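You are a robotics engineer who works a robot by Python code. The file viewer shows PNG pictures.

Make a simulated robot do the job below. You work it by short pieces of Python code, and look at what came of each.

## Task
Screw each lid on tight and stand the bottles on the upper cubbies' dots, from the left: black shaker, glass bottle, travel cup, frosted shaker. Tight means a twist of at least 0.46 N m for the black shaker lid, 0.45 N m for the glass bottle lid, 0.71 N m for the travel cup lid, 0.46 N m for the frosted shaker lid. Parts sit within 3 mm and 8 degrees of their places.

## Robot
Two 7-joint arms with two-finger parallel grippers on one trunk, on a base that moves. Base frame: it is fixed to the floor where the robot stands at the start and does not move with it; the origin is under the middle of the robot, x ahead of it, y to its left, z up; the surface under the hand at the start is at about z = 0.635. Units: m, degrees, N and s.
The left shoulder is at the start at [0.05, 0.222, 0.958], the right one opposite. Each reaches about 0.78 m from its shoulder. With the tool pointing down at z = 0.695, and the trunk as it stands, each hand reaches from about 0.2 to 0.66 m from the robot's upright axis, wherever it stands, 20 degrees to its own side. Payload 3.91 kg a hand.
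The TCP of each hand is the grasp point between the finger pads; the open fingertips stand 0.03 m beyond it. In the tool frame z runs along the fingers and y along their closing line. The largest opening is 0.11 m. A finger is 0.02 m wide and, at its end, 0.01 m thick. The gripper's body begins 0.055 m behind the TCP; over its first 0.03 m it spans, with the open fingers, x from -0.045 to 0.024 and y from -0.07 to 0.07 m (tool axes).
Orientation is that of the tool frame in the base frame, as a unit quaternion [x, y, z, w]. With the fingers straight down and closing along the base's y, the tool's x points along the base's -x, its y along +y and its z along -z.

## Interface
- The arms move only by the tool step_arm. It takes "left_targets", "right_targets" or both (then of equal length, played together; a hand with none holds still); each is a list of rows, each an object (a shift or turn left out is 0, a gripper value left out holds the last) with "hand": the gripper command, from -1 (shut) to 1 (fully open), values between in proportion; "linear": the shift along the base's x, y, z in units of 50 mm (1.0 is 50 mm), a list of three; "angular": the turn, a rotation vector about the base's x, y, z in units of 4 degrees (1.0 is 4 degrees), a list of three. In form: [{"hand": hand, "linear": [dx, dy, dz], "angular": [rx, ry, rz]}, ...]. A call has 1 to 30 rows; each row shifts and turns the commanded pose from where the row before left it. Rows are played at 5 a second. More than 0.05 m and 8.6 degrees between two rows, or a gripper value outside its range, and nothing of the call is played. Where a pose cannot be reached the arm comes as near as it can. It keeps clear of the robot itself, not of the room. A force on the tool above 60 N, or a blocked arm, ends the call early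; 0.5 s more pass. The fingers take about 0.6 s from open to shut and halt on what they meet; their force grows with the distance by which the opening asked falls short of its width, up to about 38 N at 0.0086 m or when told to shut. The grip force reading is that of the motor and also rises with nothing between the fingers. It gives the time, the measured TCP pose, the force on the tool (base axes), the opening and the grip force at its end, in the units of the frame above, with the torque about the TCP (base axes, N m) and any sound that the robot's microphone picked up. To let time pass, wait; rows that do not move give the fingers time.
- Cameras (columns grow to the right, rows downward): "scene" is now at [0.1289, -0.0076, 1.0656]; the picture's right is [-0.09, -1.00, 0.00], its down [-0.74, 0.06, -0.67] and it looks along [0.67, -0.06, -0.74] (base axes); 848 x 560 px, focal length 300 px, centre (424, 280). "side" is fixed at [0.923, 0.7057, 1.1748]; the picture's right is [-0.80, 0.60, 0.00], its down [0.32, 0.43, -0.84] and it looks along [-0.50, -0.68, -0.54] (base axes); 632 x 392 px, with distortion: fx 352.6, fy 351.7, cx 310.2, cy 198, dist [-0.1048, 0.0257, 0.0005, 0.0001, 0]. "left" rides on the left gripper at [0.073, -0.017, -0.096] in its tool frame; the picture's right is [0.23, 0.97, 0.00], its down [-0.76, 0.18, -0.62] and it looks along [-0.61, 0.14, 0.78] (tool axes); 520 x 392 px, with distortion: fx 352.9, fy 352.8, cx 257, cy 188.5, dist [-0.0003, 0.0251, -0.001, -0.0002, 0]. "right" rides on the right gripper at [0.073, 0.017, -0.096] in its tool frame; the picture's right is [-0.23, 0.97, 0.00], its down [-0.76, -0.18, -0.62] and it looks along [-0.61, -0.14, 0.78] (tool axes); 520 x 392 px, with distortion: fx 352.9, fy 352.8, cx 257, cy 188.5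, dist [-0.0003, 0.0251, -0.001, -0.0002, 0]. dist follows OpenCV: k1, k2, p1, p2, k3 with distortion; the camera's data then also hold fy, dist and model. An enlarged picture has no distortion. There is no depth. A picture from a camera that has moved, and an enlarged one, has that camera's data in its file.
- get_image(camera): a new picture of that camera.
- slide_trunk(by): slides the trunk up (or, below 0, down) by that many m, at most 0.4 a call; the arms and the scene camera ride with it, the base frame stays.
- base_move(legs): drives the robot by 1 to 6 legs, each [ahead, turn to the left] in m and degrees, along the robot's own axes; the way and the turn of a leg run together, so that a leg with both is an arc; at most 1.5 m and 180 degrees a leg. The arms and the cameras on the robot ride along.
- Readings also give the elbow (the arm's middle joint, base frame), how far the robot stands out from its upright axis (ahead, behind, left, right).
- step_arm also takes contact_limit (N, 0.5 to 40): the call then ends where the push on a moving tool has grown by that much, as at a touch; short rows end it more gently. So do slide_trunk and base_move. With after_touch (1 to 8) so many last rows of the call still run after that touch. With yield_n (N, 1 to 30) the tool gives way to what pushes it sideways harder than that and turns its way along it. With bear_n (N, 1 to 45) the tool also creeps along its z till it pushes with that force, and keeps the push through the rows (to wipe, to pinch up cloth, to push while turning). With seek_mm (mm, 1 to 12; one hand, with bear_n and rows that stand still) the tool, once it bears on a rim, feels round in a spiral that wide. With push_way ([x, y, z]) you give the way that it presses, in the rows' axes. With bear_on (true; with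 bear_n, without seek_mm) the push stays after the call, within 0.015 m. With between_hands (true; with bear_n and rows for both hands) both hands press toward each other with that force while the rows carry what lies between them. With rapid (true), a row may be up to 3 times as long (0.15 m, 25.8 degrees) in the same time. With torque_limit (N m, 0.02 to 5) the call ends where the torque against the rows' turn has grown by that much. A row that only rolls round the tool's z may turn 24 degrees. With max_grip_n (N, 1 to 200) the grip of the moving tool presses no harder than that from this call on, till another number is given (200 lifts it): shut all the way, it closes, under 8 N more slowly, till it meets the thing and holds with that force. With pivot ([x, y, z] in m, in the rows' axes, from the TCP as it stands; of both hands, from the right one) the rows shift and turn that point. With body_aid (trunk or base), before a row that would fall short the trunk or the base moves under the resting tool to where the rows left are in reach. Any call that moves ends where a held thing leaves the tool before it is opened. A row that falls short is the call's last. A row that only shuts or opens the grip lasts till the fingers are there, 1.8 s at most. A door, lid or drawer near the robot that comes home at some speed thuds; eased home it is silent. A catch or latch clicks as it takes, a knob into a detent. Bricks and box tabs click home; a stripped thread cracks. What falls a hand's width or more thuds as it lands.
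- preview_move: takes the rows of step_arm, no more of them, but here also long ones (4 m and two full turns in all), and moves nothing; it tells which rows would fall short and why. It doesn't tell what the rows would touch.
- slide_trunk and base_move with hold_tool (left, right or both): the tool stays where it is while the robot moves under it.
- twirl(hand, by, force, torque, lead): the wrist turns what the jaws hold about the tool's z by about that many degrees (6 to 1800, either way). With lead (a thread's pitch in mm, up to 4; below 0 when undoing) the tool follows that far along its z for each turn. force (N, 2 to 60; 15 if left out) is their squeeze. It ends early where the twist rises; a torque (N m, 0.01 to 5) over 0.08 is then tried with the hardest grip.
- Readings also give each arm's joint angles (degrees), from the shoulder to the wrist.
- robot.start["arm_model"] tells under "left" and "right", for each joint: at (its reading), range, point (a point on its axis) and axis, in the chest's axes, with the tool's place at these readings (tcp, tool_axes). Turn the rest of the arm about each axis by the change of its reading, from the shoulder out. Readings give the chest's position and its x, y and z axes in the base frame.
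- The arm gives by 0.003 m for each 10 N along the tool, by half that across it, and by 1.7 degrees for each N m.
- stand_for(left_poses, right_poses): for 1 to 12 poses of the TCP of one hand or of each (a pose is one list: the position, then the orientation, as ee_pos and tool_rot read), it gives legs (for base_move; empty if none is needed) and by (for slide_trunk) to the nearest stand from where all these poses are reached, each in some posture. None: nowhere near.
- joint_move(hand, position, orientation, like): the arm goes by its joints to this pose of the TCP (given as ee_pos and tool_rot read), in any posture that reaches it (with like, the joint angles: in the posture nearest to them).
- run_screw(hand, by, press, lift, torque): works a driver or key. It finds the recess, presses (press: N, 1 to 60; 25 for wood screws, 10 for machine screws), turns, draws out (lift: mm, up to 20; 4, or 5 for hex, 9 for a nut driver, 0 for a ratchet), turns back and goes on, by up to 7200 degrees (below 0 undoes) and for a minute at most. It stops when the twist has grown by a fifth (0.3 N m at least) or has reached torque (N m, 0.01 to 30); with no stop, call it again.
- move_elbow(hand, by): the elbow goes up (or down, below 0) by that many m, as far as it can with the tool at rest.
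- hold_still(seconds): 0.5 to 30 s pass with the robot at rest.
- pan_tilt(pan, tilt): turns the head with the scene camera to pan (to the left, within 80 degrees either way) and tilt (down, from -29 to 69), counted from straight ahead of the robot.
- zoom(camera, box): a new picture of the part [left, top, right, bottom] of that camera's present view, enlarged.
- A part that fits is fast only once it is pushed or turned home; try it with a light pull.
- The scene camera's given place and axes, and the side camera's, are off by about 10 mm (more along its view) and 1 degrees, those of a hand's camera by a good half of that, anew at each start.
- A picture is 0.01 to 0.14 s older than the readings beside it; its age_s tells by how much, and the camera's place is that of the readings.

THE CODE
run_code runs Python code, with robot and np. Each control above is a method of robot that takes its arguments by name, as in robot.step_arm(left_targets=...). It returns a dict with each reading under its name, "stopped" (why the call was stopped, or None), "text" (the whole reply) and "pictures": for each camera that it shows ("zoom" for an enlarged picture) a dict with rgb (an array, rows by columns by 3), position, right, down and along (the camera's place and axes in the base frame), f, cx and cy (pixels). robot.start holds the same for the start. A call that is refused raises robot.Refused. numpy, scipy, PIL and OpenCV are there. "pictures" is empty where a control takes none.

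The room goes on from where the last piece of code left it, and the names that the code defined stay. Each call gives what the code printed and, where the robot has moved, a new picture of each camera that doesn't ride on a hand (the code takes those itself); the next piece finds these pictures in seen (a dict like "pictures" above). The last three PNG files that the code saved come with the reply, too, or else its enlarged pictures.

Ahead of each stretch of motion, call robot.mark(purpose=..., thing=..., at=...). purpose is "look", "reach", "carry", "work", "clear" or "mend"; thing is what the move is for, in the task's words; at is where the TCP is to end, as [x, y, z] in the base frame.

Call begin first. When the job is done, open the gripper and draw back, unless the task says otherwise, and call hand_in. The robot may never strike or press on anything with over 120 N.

Request:
begin()

```text
The code runs in /workdir/runs/start0.
time: 0.0
left_ee_pos: [0.4552, 0.1026, 0.9831]
left_tool_rot: [0.0, 1.0, 0.0, 0.0]
left_force: [-0.2, 0.5, 0.7]
left_wrist_torque: [0.04, -0.04, -0.05]
left_gripper_width: 0.1103
left_grasp_force: 0.0
left_joint angles: [107.2, 23.3, -73.4, 80.4, 103.0, -115.2, 62.3]
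left_elbow: [0.313, 0.3212, 1.0471]
right_ee_pos: [0.4096, -0.2031, 0.9833]
right_tool_rot: [-0.001, 1.0, 0.0, 0.0]
right_force: [0.2, -0.6, 0.3]
right_wrist_torque: [0.02, -0.02, 0.0]
right_gripper_width: 0.1098
right_grasp_force: 0.1
right_joint angles: [111.1, 43.8, -76.7, 96.4, -70.1, 115.2, -121.2]
right_elbow: [0.2636, -0.4142, 1.0447]
trunk travel left (down, up): [-0.2, 0.282]
robot x, y, heading: [-0.002, -0.0014, -0.1]
stands out: [0.5, 0.293, 0.393, 0.482]
chest position: [0.0002, 0.0006, 0.9585]
chest axes: [[1.0, 0.0, 0.0], [0.0, 1.0, 0.0], [0.0, 0.0, 1.0]]
head pan, tilt: [-4.9, 47.7]
at 0 s; pictures: scene, side
```

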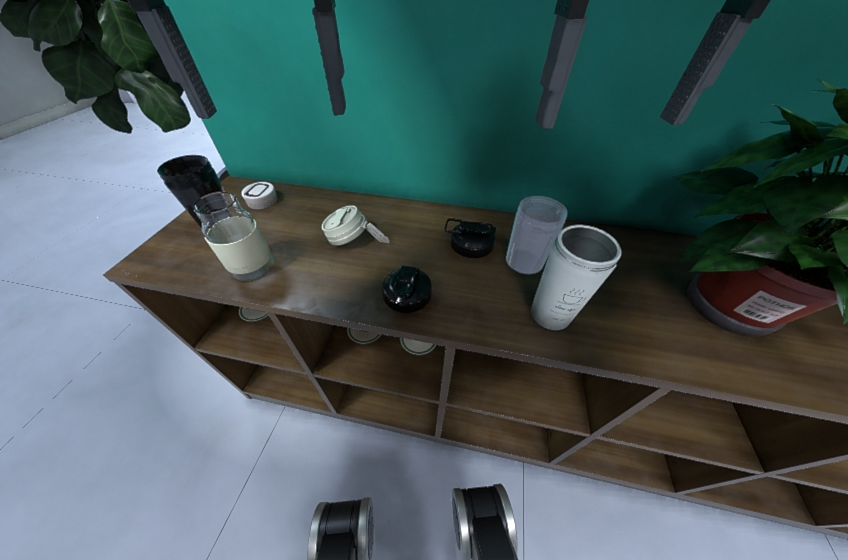

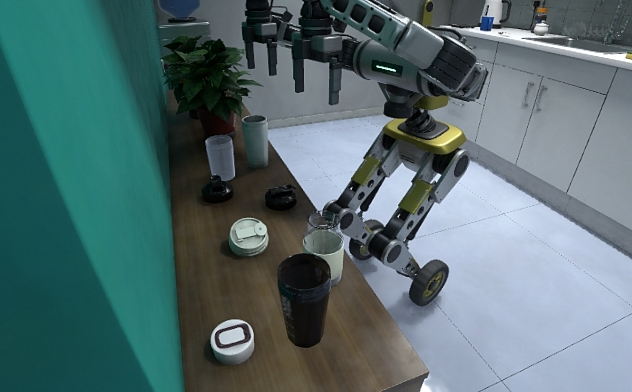

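```python
import json, os
from PIL import Image
print(robot.start.keys())
print(json.dumps(robot.start["arm_model"], default=str))
for k,v in robot.start["pictures"].items():
    print(k, {a:(b if a!='rgb' else b.shape) for a,b in v.items()})
def save(p,name):
    Image.fromarray(p['rgb']).save(name)
z=robot.zoom(camera="scene", box=[130,130,330,300]); save(z['pictures']['zoom'],'z1.png')
print(z['text']); print({a:(b if a!='rgb' else b.shape) for a,b in z['pictures']['zoom'].items()})
z=robot.zoom(camera="scene", box=[300,180,520,370]); save(z['pictures']['zoom'],'z2.png')
z=robot.zoom(camera="scene", box=[440,180,660,350]); save(z['pictures']['zoom'],'z3.png')
```

```text
dict_keys(['stopped', 'text', 'time', 'left_ee_pos', 'left_tool_rot', 'left_force', 'left_wrist_torque', 'left_gripper_width', 'left_grasp_force', 'left_joint angles', 'left_elbow', 'right_ee_pos', 'right_tool_rot', 'right_force', 'right_wrist_torque', 'right_gripper_width', 'right_grasp_force', 'right_joint angles', 'right_elbow', 'trunk travel left (down, up)', 'robot x, y, heading', 'stands out', 'chest position', 'chest axes', 'head pan, tilt', 'pictures', 'arm_model'])
{"left": {"at": [107.17, 23.33, -73.38, 80.39, 102.95, -115.17, 62.3], "range": [[-66.0, 170.0], [-23.0, 147.0], [-147.0, 147.0], [2.0, 144.0], [-164.0, 164.0], [-115.0, 115.0], [-172.0, 172.0]], "point": [[0.05, 0.1578, 0.0], [0.05, 0.2222, 0.0], [0.1283, 0.2576, 0.0242], [0.3167, 0.3225, 0.0884], [0.3718, 0.2594, 0.1316], [0.4542, 0.1025, 0.2149], [0.4542, 0.1025, 0.1599]], "axis": [[0.0, -1.0, 0.0], [-0.2952, 0.0, 0.9554], [-0.8773, -0.3961, -0.271], [0.3911, -0.2627, -0.8821], [-0.4208, 0.8013, -0.4252], [-0.8854, -0.4649, 0.0], [0.0, 0.0, 1.0]], "slides": [false, false, false, false, false, false, false], "tcp": [0.4542, 0.1025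, 0.0249], "tool_axes": [[-1.0, -0.0001, 0.0], [-0.0001, 1.0, 0.0], [0.0, 0.0, -1.0]]}, "right": {"at": [111.06, 43.82, -76.71, 96.39, -70.08, 115.16, -121.15], "range": [[-66.0, 170.0], [-23.0, 147.0], [-147.0, 147.0], [2.0, 144.0], [-164.0, 164.0], [-115.0, 115.0], [-172.0, 172.0]], "point": [[0.05, -0.1578, 0.0], [0.05, -0.2222, 0.0], [0.1101, -0.2841, 0.0231], [0.2613, -0.4143, 0.0863], [0.319, -0.3551, 0.1316], [0.4106, -0.2033, 0.2149], [0.4106, -0.2033, 0.1599]], "axis": [[0.0, -1.0, 0.0], [0.3594, 0.0, -0.9332], [0.6733, -0.6925, 0.2593], [-0.4983, -0.1659, 0.851], [0.4679, 0.7749, 0.425], [-0.856, 0.5169, -0.0001], [0.0, -0.0002, -1.0]], "slides": [false, false, false, false, false, false, false], "tcp": [0.4106, -0.2033, 0.0249], "tool_axes": [[-1.0, -0.0005, 0.0], [-0.0005, 1.0, -0.0002], [0.0, -0.0002, -1.0]]}}
scene {'position': array([ 0.1289, -0.0076,  1.0656]), 'right': array([-0.0852, -0.9964,  0.    ]), 'down': array([-0.7375,  0.0631, -0.6724]), 'along': array([ 0.67  , -0.0573, -0.7401]), 'f': 299.9, 'cx': 424.0, 'cy': 280.0, 'age_s': 0.029, 'rgb': (560, 848, 3)}
right {'position': array([ 0.3377, -0.1875,  1.0792]), 'right': array([ 2.261e-01,  9.742e-01, -6.000e-04]), 'down': array([ 0.7614, -0.1763,  0.6239]), 'along': array([ 0.6077, -0.1415, -0.7815]), 'f': 352.9, 'cx': 257.0, 'cy': 188.5, 'fy': 352.8, 'dist': array([-0.0003,  0.0251, -0.001 , -0.0002,  0.    ]), 'model': 'radial', 'age_s': 0.033, 'rgb': (392, 520, 3)}
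left {'position': array([0.3823, 0.0829, 1.0789]), 'right': array([-2.292e-01,  9.734e-01, -7.000e-04]), 'down': array([0.7603, 0.1794, 0.6243]), 'along': array([ 0.6078,  0.1426, -0.7812]), 'f': 352.9, 'cx': 257.0, 'cy': 188.5, 'fy': 352.8, 'dist': array([-0.0003,  0.0251, -0.001 , -0.0002,  0.    ]), 'model': 'radial', 'age_s': 0.042, 'rgb': (392, 520, 3)}
side {'position': array([0.923 , 0.7057, 1.1748]), 'right': array([-0.8015,  0.5981,  0.    ]), 'down': array([ 0.3213,  0.4305, -0.8435]), 'along': array([-0.5044, -0.676 , -0.5372]), 'f': 352.6, 'cx': 310.2, 'cy': 198.0, 'fy': 351.7, 'dist': array([-1.048e-01,  2.570e-02,  5.000e-04,  1.000e-04,  0.000e+00]), 'model': 'radial', 'age_s': 0.024, 'rgb': (392, 632, 3)}
3.29 times; it has an f, cx and cy of its own
{'position': array([ 0.1289, -0.0076,  1.0656]), 'right': array([-0.0852, -0.9964,  0.    ]), 'down': array([-0.7375,  0.0631, -0.6724]), 'along': array([ 0.67  , -0.0573, -0.7401]), 'f': 987.8, 'cx': 1063.1, 'cy': 494.1, 'age_s': 0.029, 'rgb': (560, 848, 3)}
at 0 s; pictures: z1.png, z2.png, z3.png
```

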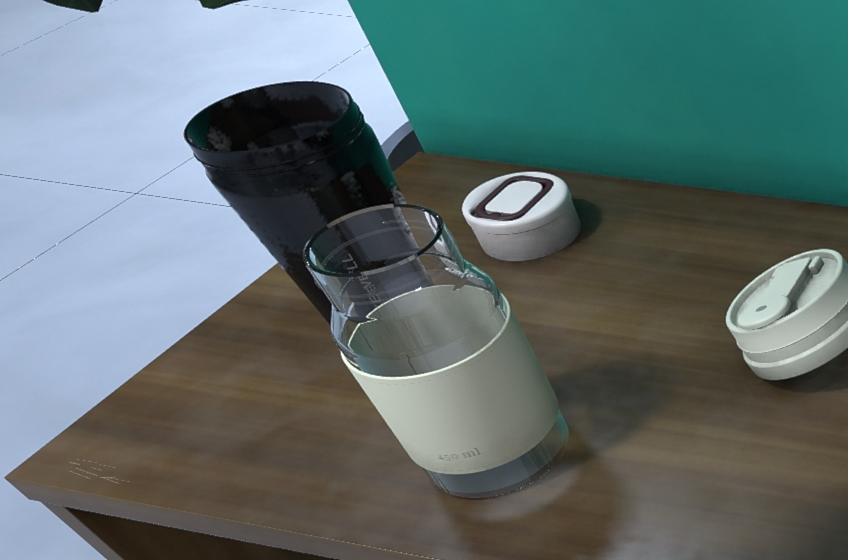

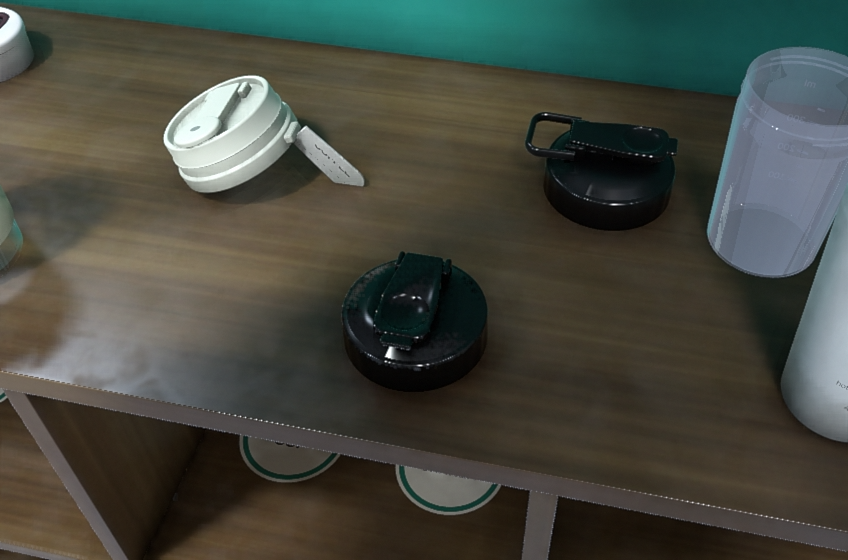

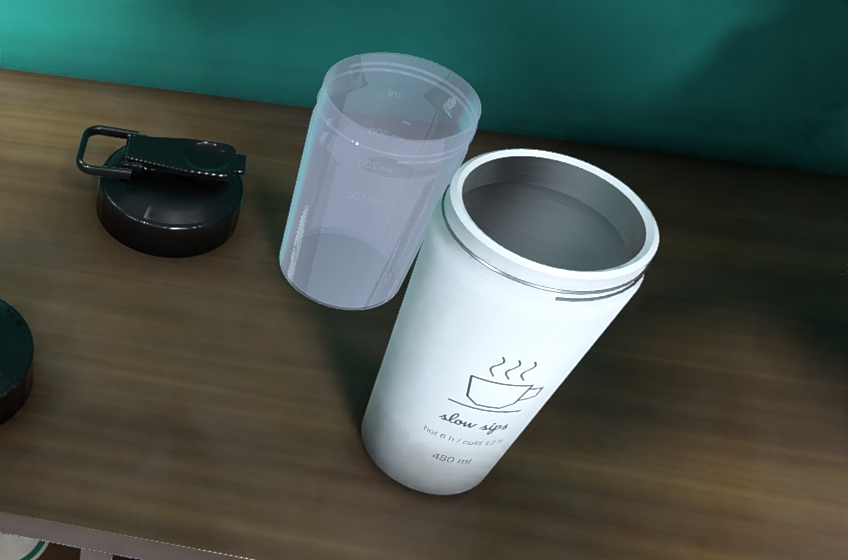

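```python
z=robot.zoom(camera="side", box=[180,200,380,380]); save(z['pictures']['zoom'],'z1.png')
z=robot.zoom(camera="side", box=[180,100,340,230]); save(z['pictures']['zoom'],'z2.png')
a=np.concatenate([robot.start['pictures']['left']['rgb'],robot.start['pictures']['right']['rgb']],1)
Image.fromarray(a).resize((1560,588),Image.LANCZOS).save('z3.png')
```

```text
at 0 s; pictures: z1.png, z2.png, z3.png
```

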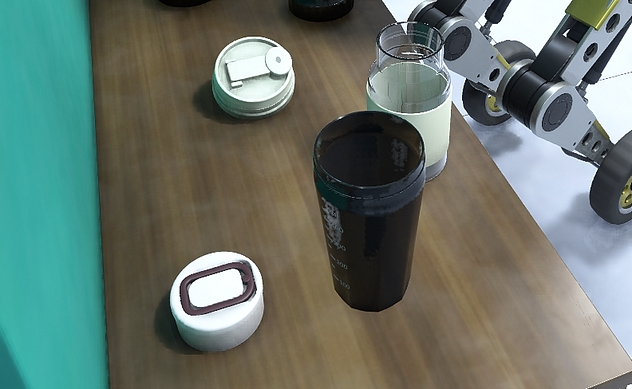

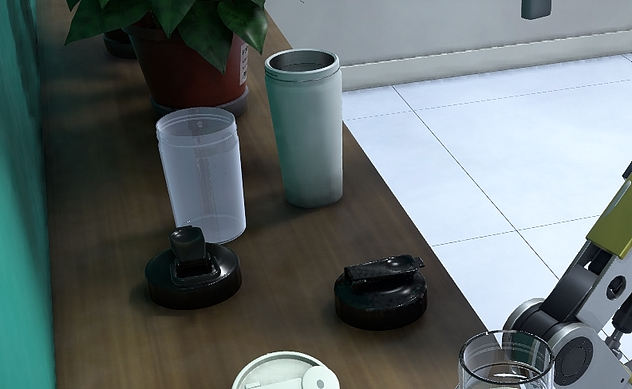

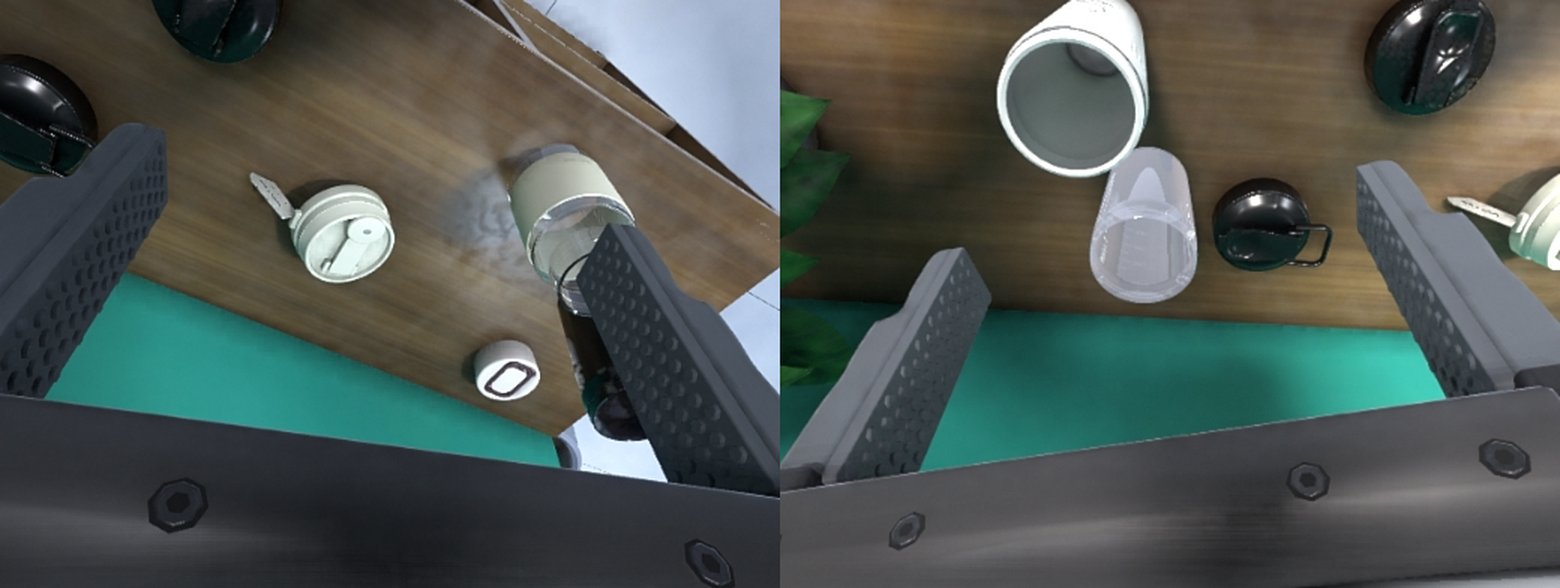

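```python
import cv2, pickle
from scipy.spatial.transform import Rotation as Rot
from scipy.optimize import least_squares
np.set_printoptions(precision=4, suppress=True, linewidth=150)
def camR(p): return np.stack([p['right'],p['down'],p['along']],1)
def Kd(p):
    return np.array([[p['f'],0,p['cx']],[0,p.get('fy',p['f']),p['cy']],[0,0,1.]]), np.array(p.get('dist',np.zeros(5)),float)
def ray(p,uv):
    K,d=Kd(p); n=cv2.undistortPoints(np.array(uv,float).reshape(-1,1,2),K,d).reshape(-1,2)
    v=np.c_[n,np.ones(len(n))]@camR(p).T
    return v/np.linalg.norm(v,axis=1,keepdims=True)
def onz(p,uv,z):
    v=ray(p,uv); t=(z-p['position'][2])/v[:,2]
    return (p['position']+v*t[:,None]).squeeze()
def proj(p,X):
    X=np.array(X,float).reshape(-1,3); c=(X-p['position'])@camR(p); K,d=Kd(p)
    return cv2.projectPoints(c,np.zeros(3),np.zeros(3),K,d)[0].reshape(-1,2)
def tri(obs):
    A=np.zeros((3,3));b=np.zeros(3)
    for p,uv in obs:
        v=ray(p,uv)[0]; M=np.eye(3)-np.outer(v,v); A+=M; b+=M@p['position']
    X=np.linalg.solve(A,b)
    return X,[float(np.linalg.norm(np.cross(ray(p,uv)[0],X-p['position']))) for p,uv in obs]
S0=robot.start['pictures']
sc=S0['scene']
print('front edge',onz(sc,[(104,275),(450,341),(668,383),(846,419)],0.635))
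print('back edge',onz(sc,[(229,177),(440,204),(690,236)],0.635))
for n,uv in dict(glass=(250,268),white=(260,200),green=(344,232),blkA=(407,294),blkB=(473,243),frost=(527,260),cup=(553,314),pot=(745,305)).items():
    print(n,onz(sc,uv,0.635))
Z={}
def zm(cam,box,name,file=None):
    z=robot.zoom(camera=cam,box=box)['pictures']['zoom']; Z[name]=z
    if file: save(z,file)
    return z
zm('left',[150,90,290,200],'L0_green','z1.png')
zm('right',[130,0,380,215],'R0_a','z2.png')
zm('scene',[315,190,400,255],'S0_green','z3.png')
```

```text
front edge [[ 0.5857  0.586   0.635 ]
 [ 0.3806 -0.0719  0.635 ]
 [ 0.2829 -0.3829  0.635 ]
 [ 0.2142 -0.5931  0.635 ]]
back edge [[ 0.9566  0.4735  0.635 ]
 [ 0.7731 -0.1032  0.635 ]
 [ 0.6006 -0.6455  0.635 ]]
glass [0.5811 0.3053 0.635 ]
white [0.8303 0.3539 0.635 ]
green [0.6809 0.1275 0.635 ]
blkA [ 0.4863 -0.0064  0.635 ]
blkB [ 0.6184 -0.1569  0.635 ]
frost [ 0.5562 -0.2576  0.635 ]
cup [ 0.4189 -0.2601  0.635 ]
pot [ 0.4087 -0.6126  0.635 ]
at 0 s; pictures: z1.png, z2.png, z3.png
```

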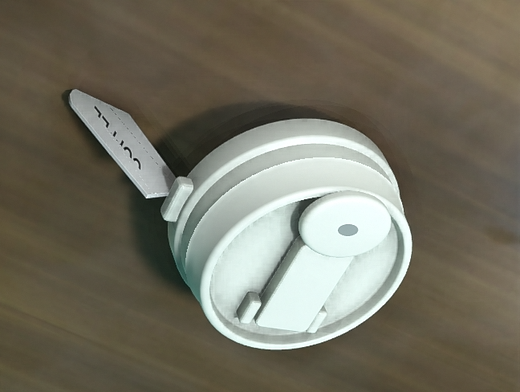

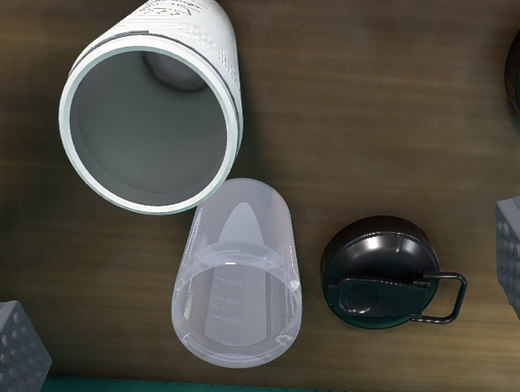

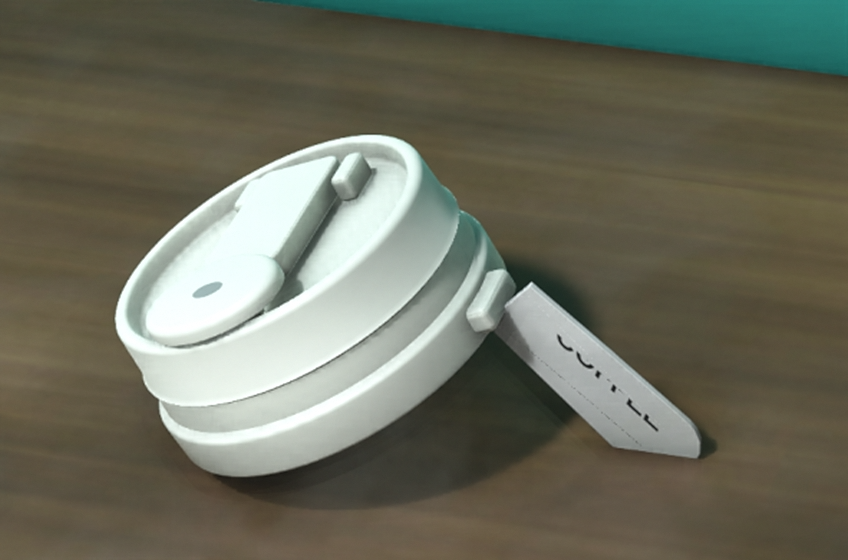

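```python
def zat(cam,p,X,mag=6,name=None,file=None):
    uv=proj(p,X)[0]; H,W=p['rgb'].shape[:2]; w,h=W/mag,H/mag
    l=min(max(uv[0]-w/2,0),W-w); t=min(max(uv[1]-h/2,0),H-h)
    return zm(cam,[float(l),float(t),float(l+w),float(t+h)],name,file)
zm('scene',[100,0,380,140],'S0_lf','z1.png')
zm('scene',[510,0,790,140],'S0_rf','z2.png')
zm('side',[225,0,365,110],'D0_f','z3.png')
for k in ['S0_lf','S0_rf','D0_f']: print(k,Z[k]['f'],Z[k]['cx'],Z[k]['cy'])
def toolR(q): return Rot.from_quat(q).as_matrix()
for h in ['left','right']:
    P=np.array(robot.start[h+'_ee_pos']);R=toolR(robot.start[h+'_tool_rot'])
    for sy in (-1,1):
        pts=[P+R@np.array([x,sy*y,0.03]) for x in (-.01,.01) for y in (0.055,0.065)]
        print(h,sy,proj(Z['S0_lf' if h=='left' else 'S0_rf'],pts).round(0).tolist(),proj(Z['D0_f'],pts).round(0).tolist(), proj(S0[h],pts).round(0).tolist())
```

```text
S0_lf 908.1 981.3 848.0
S0_rf 908.1 -260.5 848.0
D0_f 1165.4 368.6 683.1
left -1 [[733.0, 346.0], [763.0, 345.0], [726.0, 369.0], [758.0, 368.0]] [[329.0, 326.0], [321.0, 323.0], [353.0, 321.0], [345.0, 318.0]] [[126.0, 135.0], [100.0, 130.0], [126.0, 89.0], [98.0, 83.0]]
left 1 [[395.0, 356.0], [363.0, 357.0], [372.0, 380.0], [340.0, 381.0]] [[432.0, 366.0], [442.0, 370.0], [457.0, 360.0], [467.0, 364.0]] [[376.0, 184.0], [397.0, 188.0], [397.0, 147.0], [419.0, 152.0]]
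right -1 [[438.0, 367.0], [467.0, 366.0], [477.0, 392.0], [508.0, 391.0]] [[172.0, 240.0], [166.0, 238.0], [192.0, 237.0], [186.0, 235.0]] [[145.0, 180.0], [125.0, 184.0], [125.0, 143.0], [103.0, 147.0]]
right 1 [[106.0, 379.0], [75.0, 380.0], [129.0, 405.0], [97.0, 406.0]] [[237.0, 263.0], [244.0, 265.0], [258.0, 260.0], [265.0, 262.0]] [[398.0, 131.0], [424.0, 126.0], [399.0, 84.0], [428.0, 78.0]]
at 0 s; pictures: z1.png, z2.png, z3.png
```

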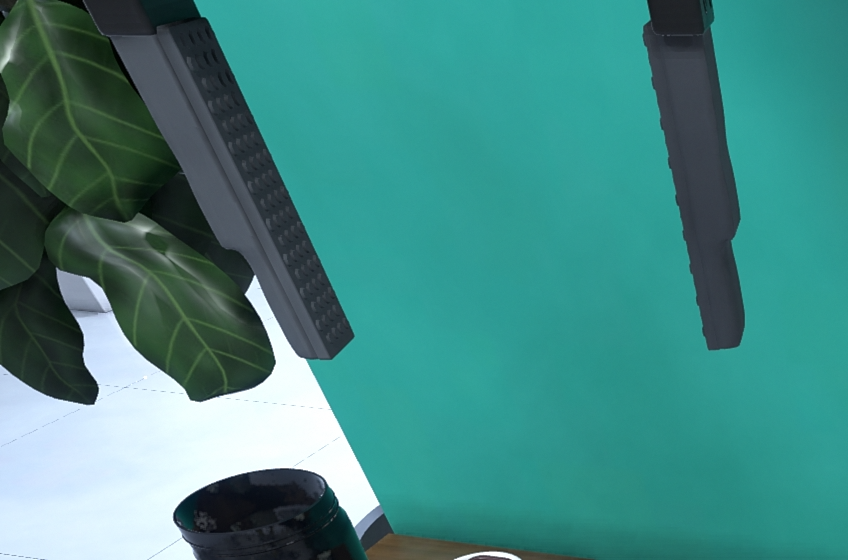

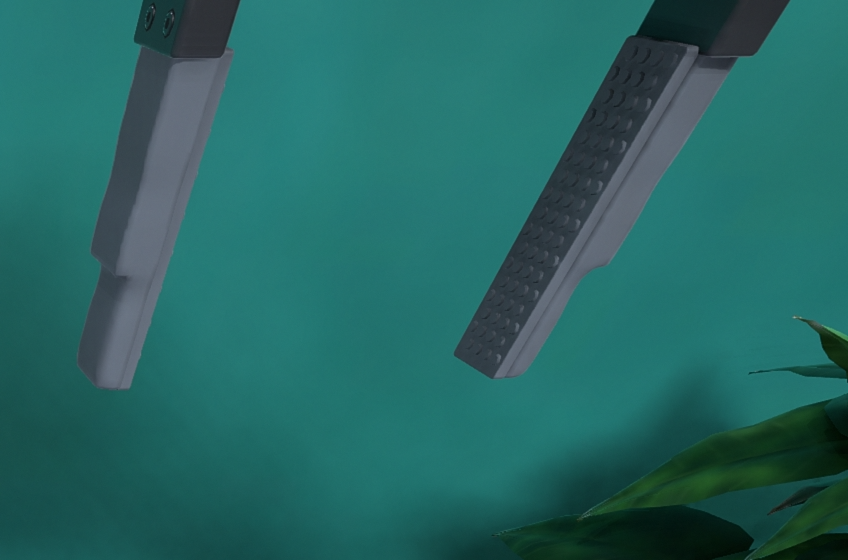

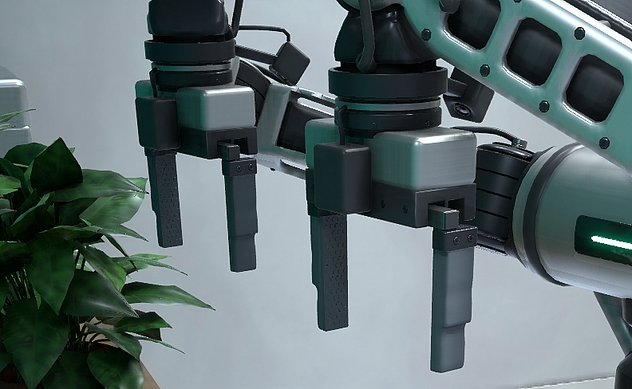

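```python
def grid(names,file,cols=2,scale=1):
    ims=[Z[n]['rgb'] if isinstance(n,str) else n for n in names]
    H=max(i.shape[0] for i in ims);W=max(i.shape[1] for i in ims)
    rows=(len(ims)+cols-1)//cols
    out=np.zeros((H*rows,W*cols,3),np.uint8)
    for k,i in enumerate(ims): out[(k//cols)*H:(k//cols)*H+i.shape[0],(k%cols)*W:(k%cols)*W+i.shape[1]]=i
    im=Image.fromarray(out)
    if scale!=1: im=im.resize((int(im.width*scale),int(im.height*scale)),Image.LANCZOS)
    im.save(file)
zm('left',[50,65,180,163],'L0_f1'); zm('left',[340,125,470,223],'L0_f2')
zm('right',[60,140,190,238],'R0_f1'); zm('right',[360,85,490,183],'R0_f2')
grid(['L0_f1','L0_f2','R0_f1','R0_f2'],'z1.png')
zm('left',[290,205,420,303],'L0_white'); zm('left',[80,0,210,98],'L0_A')
zm('right',[370,0,500,98],'R0_A'); zm('right',[265,105,395,203],'R0_B')
grid(['L0_white','L0_A','R0_A','R0_B'],'z2.png')
zm('right',[120,10,270,123],'R0_cup'); zm('right',[170,95,320,208],'R0_frost')
zm('left',[0,25,130,123],'L0_B'); zm('right',[420,105,520,180],'R0_green')
grid(['R0_cup','R0_frost','L0_B','R0_green'],'z3.png')
```

```text
at 0 s; pictures: z1.png, z2.png, z3.png
```

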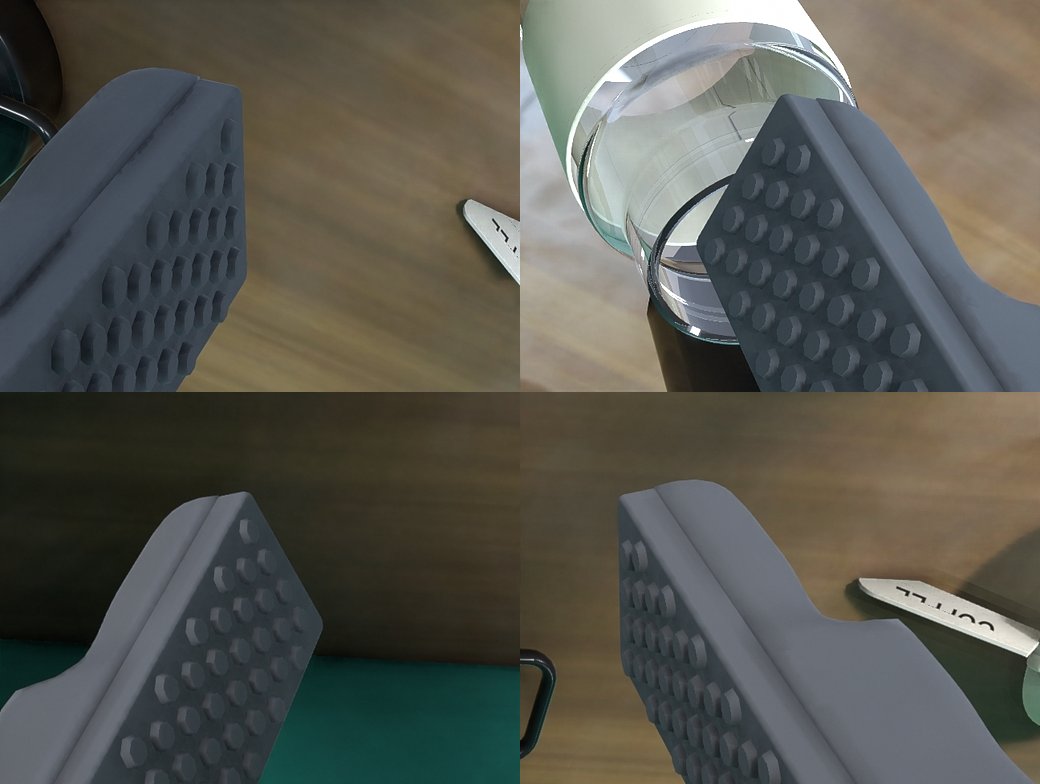

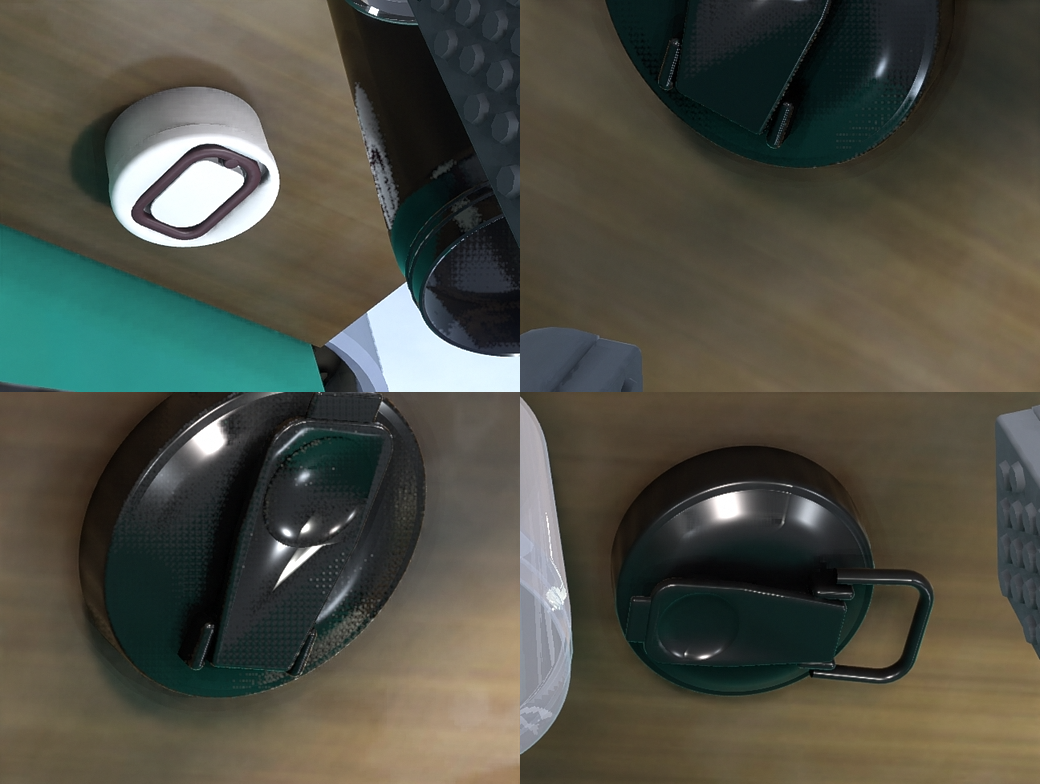

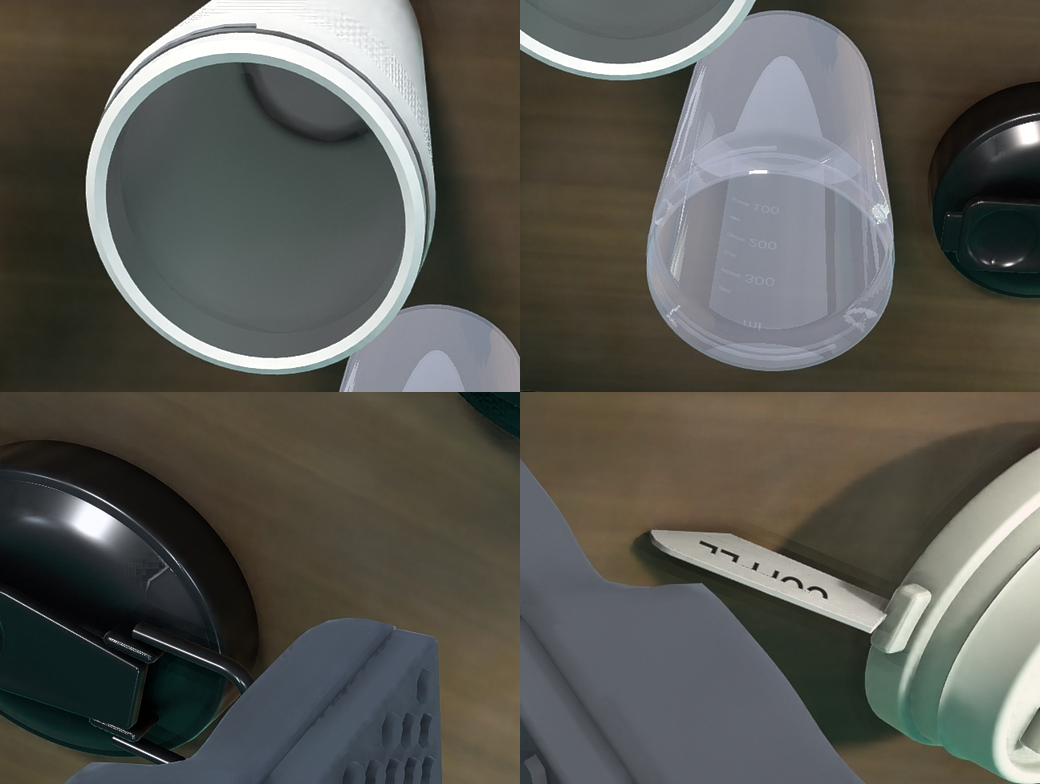

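```python
zm('scene',[530,195,671,288],'S0_cup'); zm('scene',[470,185,611,278],'S0_frost')
zm('scene',[140,145,281,238],'S0_black'); zm('scene',[340,245,481,338],'S0_A')
grid(['S0_cup','S0_frost'],'z1.png',1)
grid(['S0_black','S0_A'],'z2.png',1)
zm('side',[190,105,295,170],'D0_cup'); zm('side',[195,160,300,225],'D0_AB')
zm('side',[260,203,365,268],'D0_glass'); zm('side',[250,245,355,310],'D0_black')
zm('side',[195,205,300,270],'D0_green'); zm('side',[180,305,285,370],'D0_white')
grid(['D0_cup','D0_AB','D0_glass','D0_black','D0_green','D0_white'],'z3.png')
```

```text
at 0 s; pictures: z1.png, z2.png, z3.png
```

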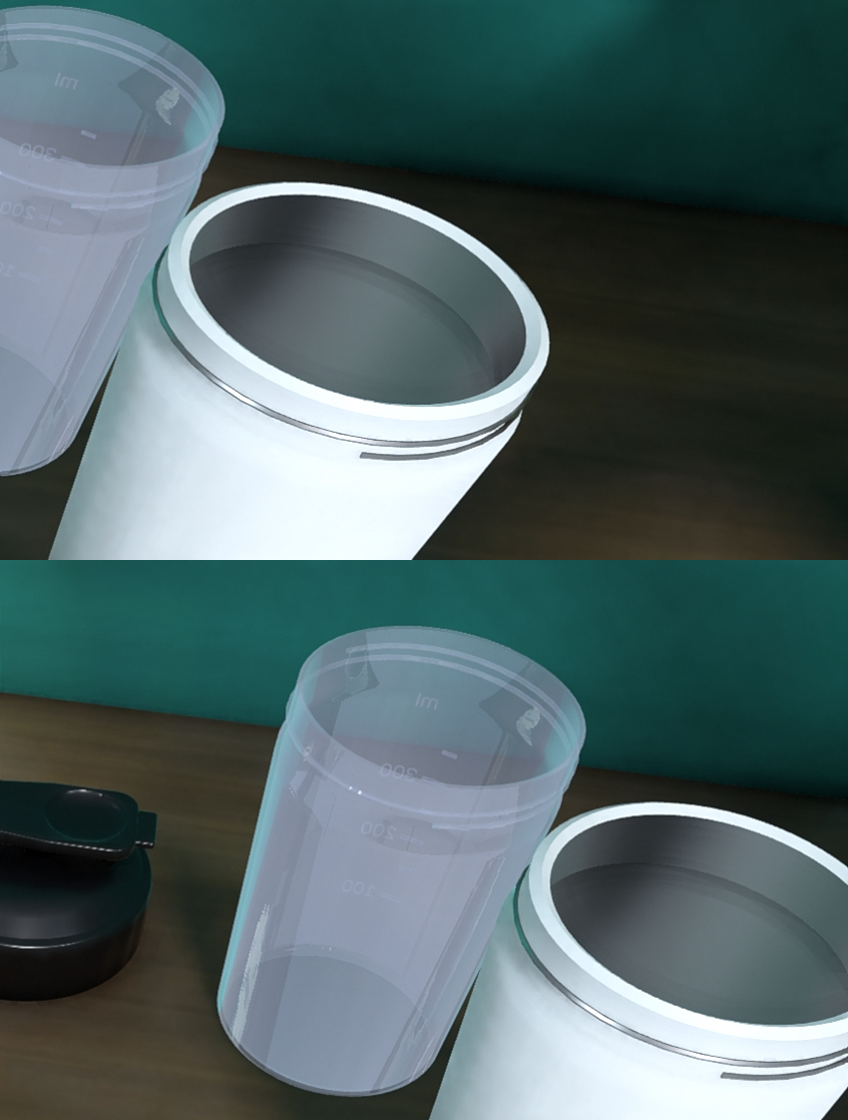

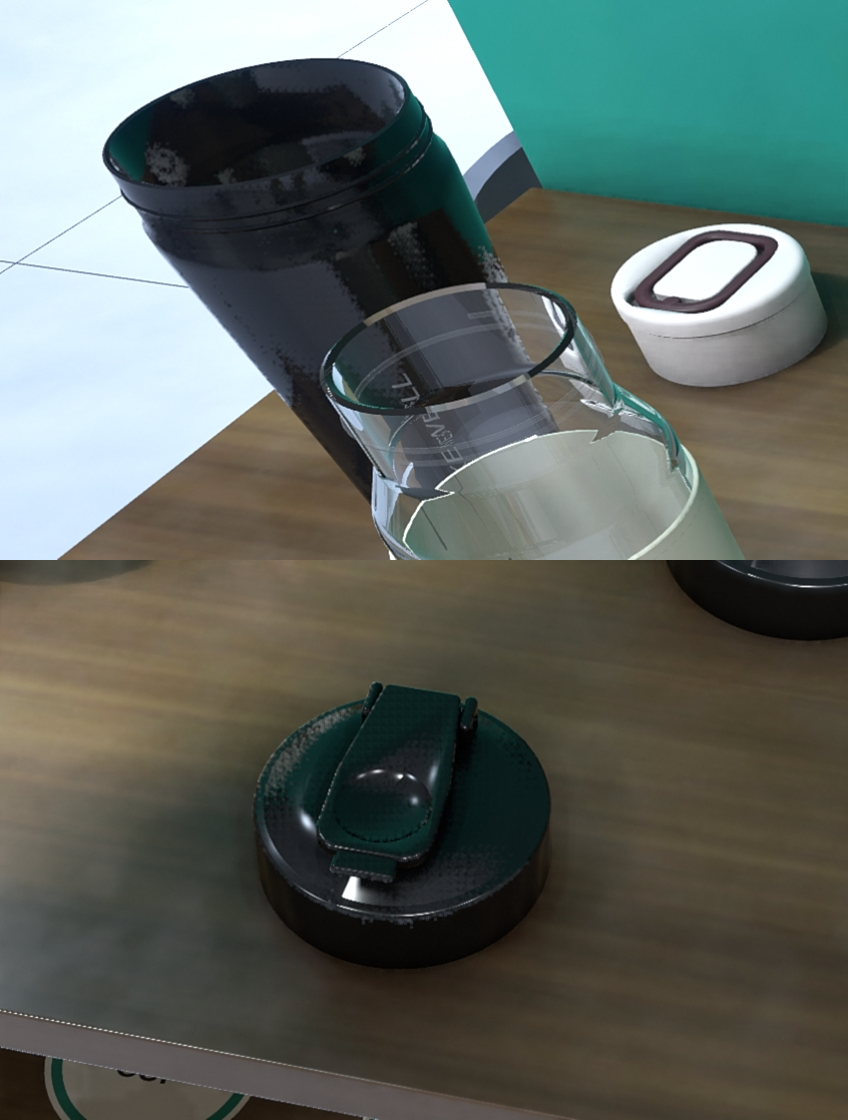

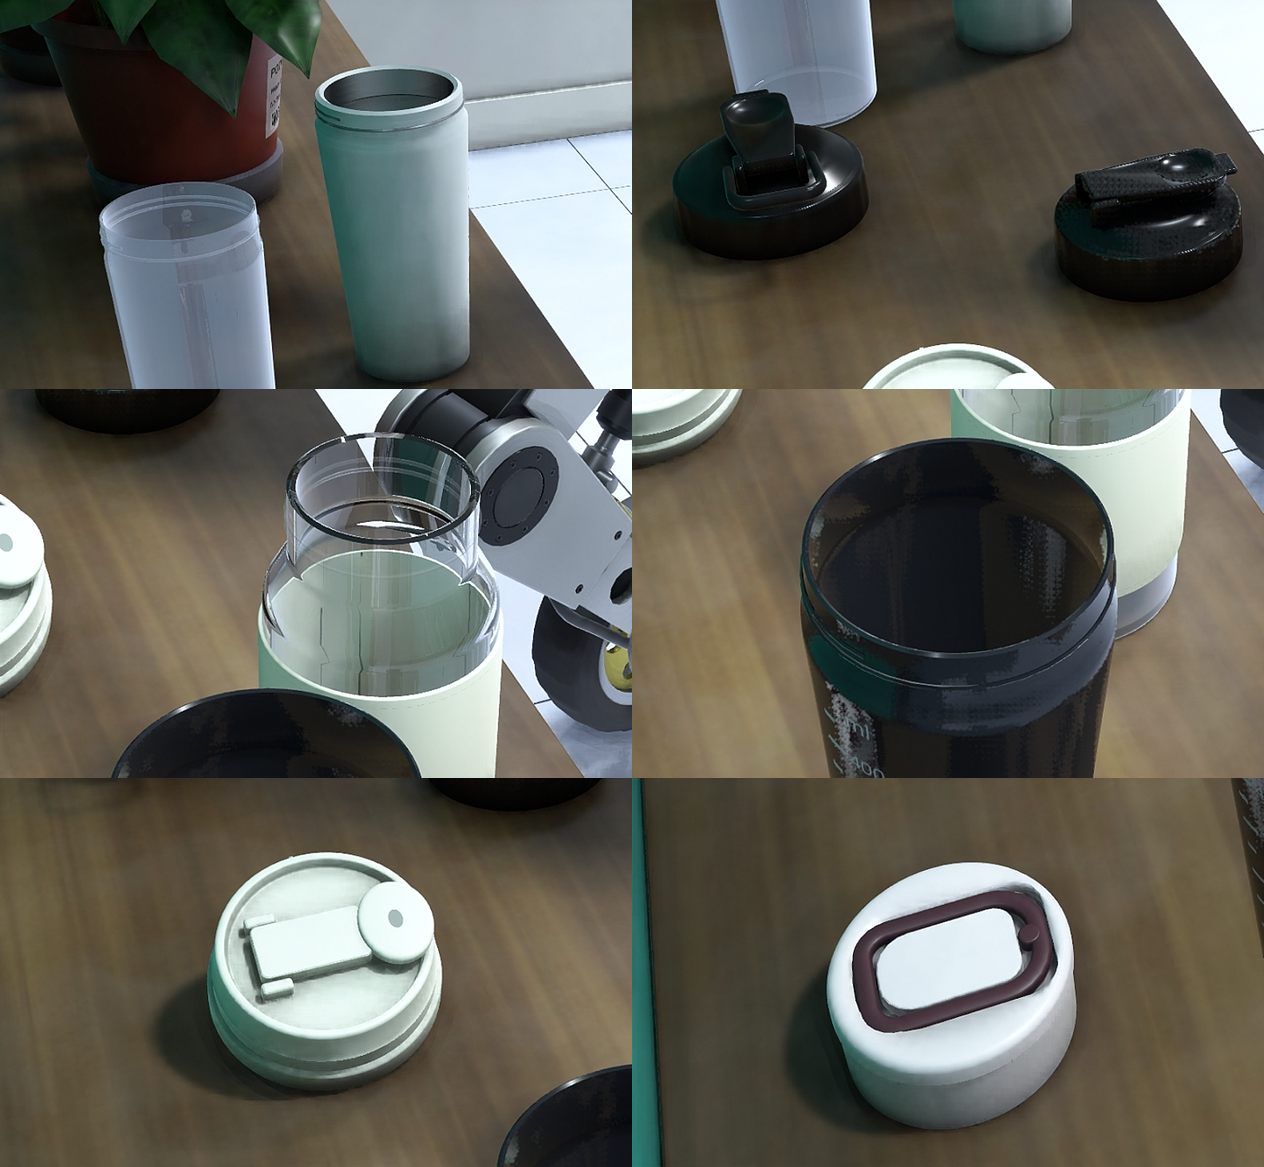

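```python
CAMS=['scene','side','left','right']
CORR={c:np.zeros(6) for c in CAMS}
ZC={}
def camof(name): return ZC.get(name) or {'S':'scene','D':'side','L':'left','R':'right'}[name[0]]
def corr(p,c,d=None):
    d=CORR[c] if d is None else d
    R=camR(p); q=dict(p); q['position']=p['position']+R@d[3:]
    R2=R@Rot.from_rotvec(d[:3]).as_matrix(); q['right'],q['down'],q['along']=R2.T
    return q
def C(name): return corr(Z[name],camof(name))
def pj(p,X):
    c=(np.array(X,float).reshape(-1,3)-p['position'])@camR(p)
    if 'dist' in p: return proj(p,X)
    return np.c_[p['f']*c[:,0]/c[:,2]+p['cx'],p.get('fy',p['f'])*c[:,1]/c[:,2]+p['cy']]
TH=np.linspace(0,2*np.pi,361)[:-1]
def circ(c,r,n=(0,0,1),th=TH):
    n=np.array(n,float);n/=np.linalg.norm(n); a=np.cross([0,1,0],n);a/=np.linalg.norm(a);b=np.cross(n,a)
    return np.array(c)+r*(np.outer(np.cos(th),a)+np.outer(np.sin(th),b))
def ext(p,c,r,n=(0,0,1)):
    u=pj(p,circ(c,r,n)); return np.array([u[:,0].min(),u[:,0].max(),u[:,1].min(),u[:,1].max()])
N=np.nan
EXT=[('cupI','R0_cup',(106,406,62,358)),('cupI','S0_cup',(189,527,194,405)),('cupI','D0_cup',(324,455,70,111)),
('cupO','R0_cup',(86,N,N,374)),('cupO','S0_cup',(N,550,182,N)),
('frost','S0_frost',(297,586,66,230)),('frost','R0_frost',(130,371,170,371)),('frost','D0_cup',(99,258,182,241)),
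('frostB','S0_frost',(217,N,N,536)),('frostB','R0_frost',(N,N,10,N)),('frostB','D0_AB',(N,245,N,127)),
('cupB','D0_cup',(356,470,N,381)),('cupB','D0_AB',(322,440,N,55)),
('black','S0_black',(103,411,58,190)),('black','D0_black',(171,482,49,268)),
('glass','S0_black',(320,578,283,416)),('glass','D0_glass',(286,482,44,155)),('glass','L0_f2',(128,N,N,343)),
('AT','S0_A',(254,551,N,362)),('AB','S0_A',(N,N,N,408)),('AB','D0_AB',(N,N,N,301)),('AT','R0_A',(104,426,N,305)),('AB','R0_A',(79,N,N,N)),('AT','L0_A',(N,N,N,167)),('AT','D0_AB',(422,611,N,N)),
('BT','R0_B',(96,354,89,303)),('BB','R0_B',(91,N,54,N)),('BT','D0_AB',(40,N,N,N)),('BB','D0_AB',(N,237,N,260)),('BB','L0_B',(N,258,48,N)),('BB','S0_A',(N,N,N,79)),('BB','S0_frost',(N,N,N,440)),
('WT','S0_black',(611,N,224,N)),('WB','S0_black',(N,828,N,386)),('WT','L0_white',(N,280,N,247)),('WB','L0_white',(105,N,87,N)),('WT','D0_white',(195,N,84,N)),('WB','D0_white',(N,445,N,351))]
PTS=[('gdot','S0_green',(207,289)),('gdot','L0_green',(347,230)),('gdot','D0_green',(395,140)),
('stip','L0_green',(71,90)),('stip','R0_green',(131,139)),('stip','S0_green',(699,457)),
('thr','R0_cup',(256,25)),('thr','S0_cup',(361,456))]
FING=[('left',1,-1,0,'S0_lf',(354,337)),('left',1,1,0,'S0_lf',(332,359.5)),('left',-1,1,0,'S0_lf',(708,350)),
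('right',-1,-1,0,'S0_rf',(454,355)),('right',-1,1,0,'S0_rf',(494,379)),('right',1,1,0,'S0_rf',(131,389)),
('left',-1,-1,0,'D0_f',(325,331)),('left',-1,1,0,'D0_f',(348,327)),('left',1,-1,1,'D0_f',(441,373)),('left',1,1,1,'D0_f',(463,369)),
('right',-1,-1,0,'D0_f',(164,247)),('right',-1,1,0,'D0_f',(182,245)),('right',1,-1,1,'D0_f',(237,272)),('right',1,1,1,'D0_f',(255,269)),
('left',-1,1,0,'L0_f1',(240,87)),('left',-1,-1,0,'L0_f1',(247,277)),('left',1,1,0,'L0_f2',(263,95)),('left',1,-1,0,'L0_f2',(177,243)),
('right',-1,1,0,'R0_f1',(247,99)),('right',-1,-1,0,'R0_f1',(323,234)),('right',1,1,0,'R0_f2',(99,104)),('right',1,-1,0,'R0_f2',(102,276))]
P0=dict(zt=[0.635],cup=[0.42,-0.26,0.81,0.034,0.039,0.033],frost=[0.556,-0.257,0.76,0.04,0.036],black=[0.72,0.47,0.79,0.04],glass=[0.58,0.305,0.78,0.03],
 A=[0.486,-0.006,0.655,0.043],B=[0.618,-0.157,0.655,0.043],W=[0.83,0.354,0.665,0.034,0.034],gdot=[0.66,0.13,0.68],stip=[0.65,0.04,0.636],thr=[0.38,-0.26,0.8],fing=[0.0097,0.0555,0.03])
for c in CAMS: P0[c]=np.zeros(6)
def pack(P): return np.concatenate([np.array(v,float) for v in P.values()])
def unpack(x,P):
    o={};i=0
    for k,v in P.items(): o[k]=x[i:i+len(v)]; i+=len(v)
    return o
def circles(P):
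    zt=P['zt'][0]; d={}
    c=P['cup']; d['cupI']=(c[:3],c[3]); d['cupO']=(c[:3]-[0,0,.001],c[4]); d['cupB']=([c[0],c[1],zt+.002],c[5])
    c=P['frost']; d['frost']=(c[:3],c[3]); d['frostB']=([c[0],c[1],zt+.001],c[4])
    for k in('black','glass'): d[k]=(P[k][:3],P[k][3])
    for k in 'ABW':
        c=P[k]; d[k+'T']=(c[:3],c[3]); d[k+'B']=([c[0],c[1],zt],c[-1])
    return d
def resid(x,verbose=False):
    P=unpack(x,P0); r=[]; cs=circles(P); cam={}
    def G(n):
        if n not in cam: cam[n]=corr(Z[n],camof(n),P[camof(n)])
        return cam[n]
    for k,n,e in EXT:
        d=(ext(G(n),*cs[k])-np.array(e)); 
        if verbose: print(k,n,d.round(1))
        r+=list(d[~np.isnan(d)]/1.5)
    for k,n,uv in PTS:
        d=pj(G(n),P[k])[0]-uv; r+=list(d/1.5)
        if verbose: print(k,n,d.round(1))
    f=P['fing']
    for h,sy,sx,o,n,uv in FING:
        X=np.array(robot.start[h+'_ee_pos'])+toolR(robot.start[h+'_tool_rot'])@np.array([sx*f[0],sy*(f[1]+o*0.009),f[2]])
        d=pj(G(n),X)[0]-uv; r+=list(d/(4 if n[0] in 'LR' else 2))
        if verbose: print(h,sy,sx,n,d.round(1))
    r+=list((f-[0.0097,0.0555,0.03])/0.0007); r.append((P['zt'][0]-0.635)/0.004)
    for c in CAMS:
        s=1 if c in('scene','side') else 0.6
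        r+=list(P[c][:3]/np.radians(s*0.8))+list(P[c][3:]/(s*np.array([.008,.008,.015])))
    return np.array(r)
sol=least_squares(resid,pack(P0),loss='soft_l1',x_scale=0.01)
P=unpack(sol.x,P0); resid(sol.x,True)
sd=unpack(np.sqrt(np.diag(np.linalg.inv(sol.jac.T@sol.jac))),P0)
for k in P: print(k,P[k],sd[k])
for c in CAMS: CORR[c]=P[c].copy()
```

```text
cupI R0_cup [-0.1  0.3  0.1  0.2]
cupI S0_cup [ 0.3 -0.4 -0.6 -0.2]
cupI D0_cup [-0.  -0.4 -1.7  1.1]
cupO R0_cup [-0.9  nan  nan  0.5]
cupO S0_cup [ nan -0.5  1.5  nan]
frost S0_frost [ 0.2 -1.  -0.4 -0.6]
frost R0_frost [-3.5  1.7 -0.5 -1. ]
frost D0_cup [ 0.5 -1.9 -0.1  0.3]
frostB S0_frost [0.7 nan nan 1. ]
frostB R0_frost [ nan  nan -0.3  nan]
frostB D0_AB [ nan -1.2  nan  3.2]
cupB D0_cup [-0.5  0.6  nan  0.2]
cupB D0_AB [ 1.7  0.6  nan -1.6]
black S0_black [ 0.6 -1.1  0.1  0.2]
black D0_black [-0.5  0.1 -0.8  0.4]
glass S0_black [ 0.2 -0.4 -0.2  0.4]
glass D0_glass [ 1.1 -0.5 -1.   0.9]
glass L0_f2 [-0.4  nan  nan  0.3]
AT S0_A [-0.9  0.4  nan -0.3]
AB S0_A [nan nan nan 0.3]
AB D0_AB [nan nan nan 0.4]
AT R0_A [-1.4  0.   nan  0.8]
AB R0_A [1.4 nan nan nan]
AT L0_A [ nan  nan  nan -0.9]
AT D0_AB [ 1.  -1.6  nan  nan]
BT R0_B [-0.2  0.9 -2.9  1.2]
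BB R0_B [ 0.7  nan -0.   nan]
BT D0_AB [ 0. nan nan nan]
BB D0_AB [ nan -0.4  nan -1. ]
BB L0_B [ nan -1.3  0.7  nan]
BB S0_A [nan nan nan 0.2]
BB S0_frost [nan nan nan 0.1]
WT S0_black [0.2 nan 0.6 nan]
WB S0_black [ nan -0.3  nan  0.3]
WT L0_white [nan 0.  nan 0.5]
WB L0_white [-0.2  nan  0.3  nan]
WT D0_white [ 0.1  nan -0.3  nan]
WB D0_white [ nan -0.1  nan  0.2]
gdot S0_green [ 0.7 -0.3]
gdot L0_green [0.8 0. ]
gdot D0_green [0.5 0.2]
stip L0_green [ 2.5 -1.6]
stip R0_green [-0.8 -0. ]
stip S0_green [-0.  -1.4]
thr R0_cup [0.7 0.3]
thr S0_cup [0.6 0.3]
left 1 -1 S0_lf [ 1.1 -1.3]
left 1 1 S0_lf [-0.5 -0.2]
left -1 1 S0_lf [-0.2 -0.6]
right -1 -1 S0_rf [ 0.4 -0.6]
right -1 1 S0_rf [0.1 0.2]
right 1 1 S0_rf [-0.3  1.6]
left -1 -1 D0_f [-0.2  0.6]
left -1 1 D0_f [-0.4 -0.1]
left 1 -1 D0_f [-1.2  1.2]
left 1 1 D0_f [ 0.5 -0.6]
right -1 -1 D0_f [-0.1  0.3]
right -1 1 D0_f [ 1.1 -0.5]
right 1 -1 D0_f [0.2 0.3]
right 1 1 D0_f [ 2.3 -0.1]
left -1 1 L0_f1 [1.1 1.3]
left -1 -1 L0_f1 [-0.2  1.4]
left 1 1 L0_f2 [-0.3 -3.3]
left 1 -1 L0_f2 [-0.9 -0.1]
right -1 1 R0_f1 [-0.   2.1]
right -1 -1 R0_f1 [-0.6 -0.3]
right 1 1 R0_f2 [0.3 1.1]
right 1 -1 R0_f2 [ 0.3 -7.1]
zt [0.6364] [0.0014]
cup [ 0.4175 -0.2559  0.7975  0.0349  0.0399  0.0331] [0.0006 0.0005 0.001  0.0002 0.0003 0.0005]
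frost [ 0.5476 -0.2514  0.7623  0.0393  0.0357] [0.001  0.0007 0.0011 0.0003 0.0006]
black [0.6934 0.3782 0.7902 0.0406] [0.0018 0.0015 0.0011 0.0003]
glass [0.5768 0.2842 0.7833 0.0309] [0.0013 0.0011 0.001  0.0002]
A [ 0.4851 -0.0132  0.6585  0.0437] [0.001  0.0005 0.0015 0.0002]
B [ 0.6107 -0.1572  0.6597  0.0452] [0.0013 0.0008 0.0021 0.0003]
W [0.8085 0.327  0.6659 0.0358 0.0349] [0.0023 0.0015 0.0017 0.0006 0.0004]
gdot [0.6304 0.1258 0.6911] [0.0014 0.0008 0.0013]
stip [0.6258 0.0177 0.6369] [0.0018 0.0007 0.002 ]
thr [ 0.3793 -0.2442  0.7864] [0.0007 0.0006 0.0011]
fing [0.0096 0.0558 0.03  ] [0.0002 0.0002 0.0007]
scene [-0.008   0.0073 -0.0018  0.0015 -0.0029  0.01  ] [0.0023 0.002  0.0014 0.001  0.0009 0.0008]
side [ 0.0088  0.01    0.0085 -0.007   0.0027  0.0037] [0.0024 0.002  0.0025 0.0019 0.0021 0.0039]
left [ 0.0032 -0.0011  0.0078  0.001  -0.001   0.0094] [0.0028 0.0024 0.0019 0.0005 0.0006 0.0008]
right [ 0.0123 -0.0064 -0.0009  0.0045 -0.0065 -0.0071] [0.0029 0.0023 0.0024 0.0005 0.0007 0.0009]
at 0 s; pictures: none, as the robot has not moved
```

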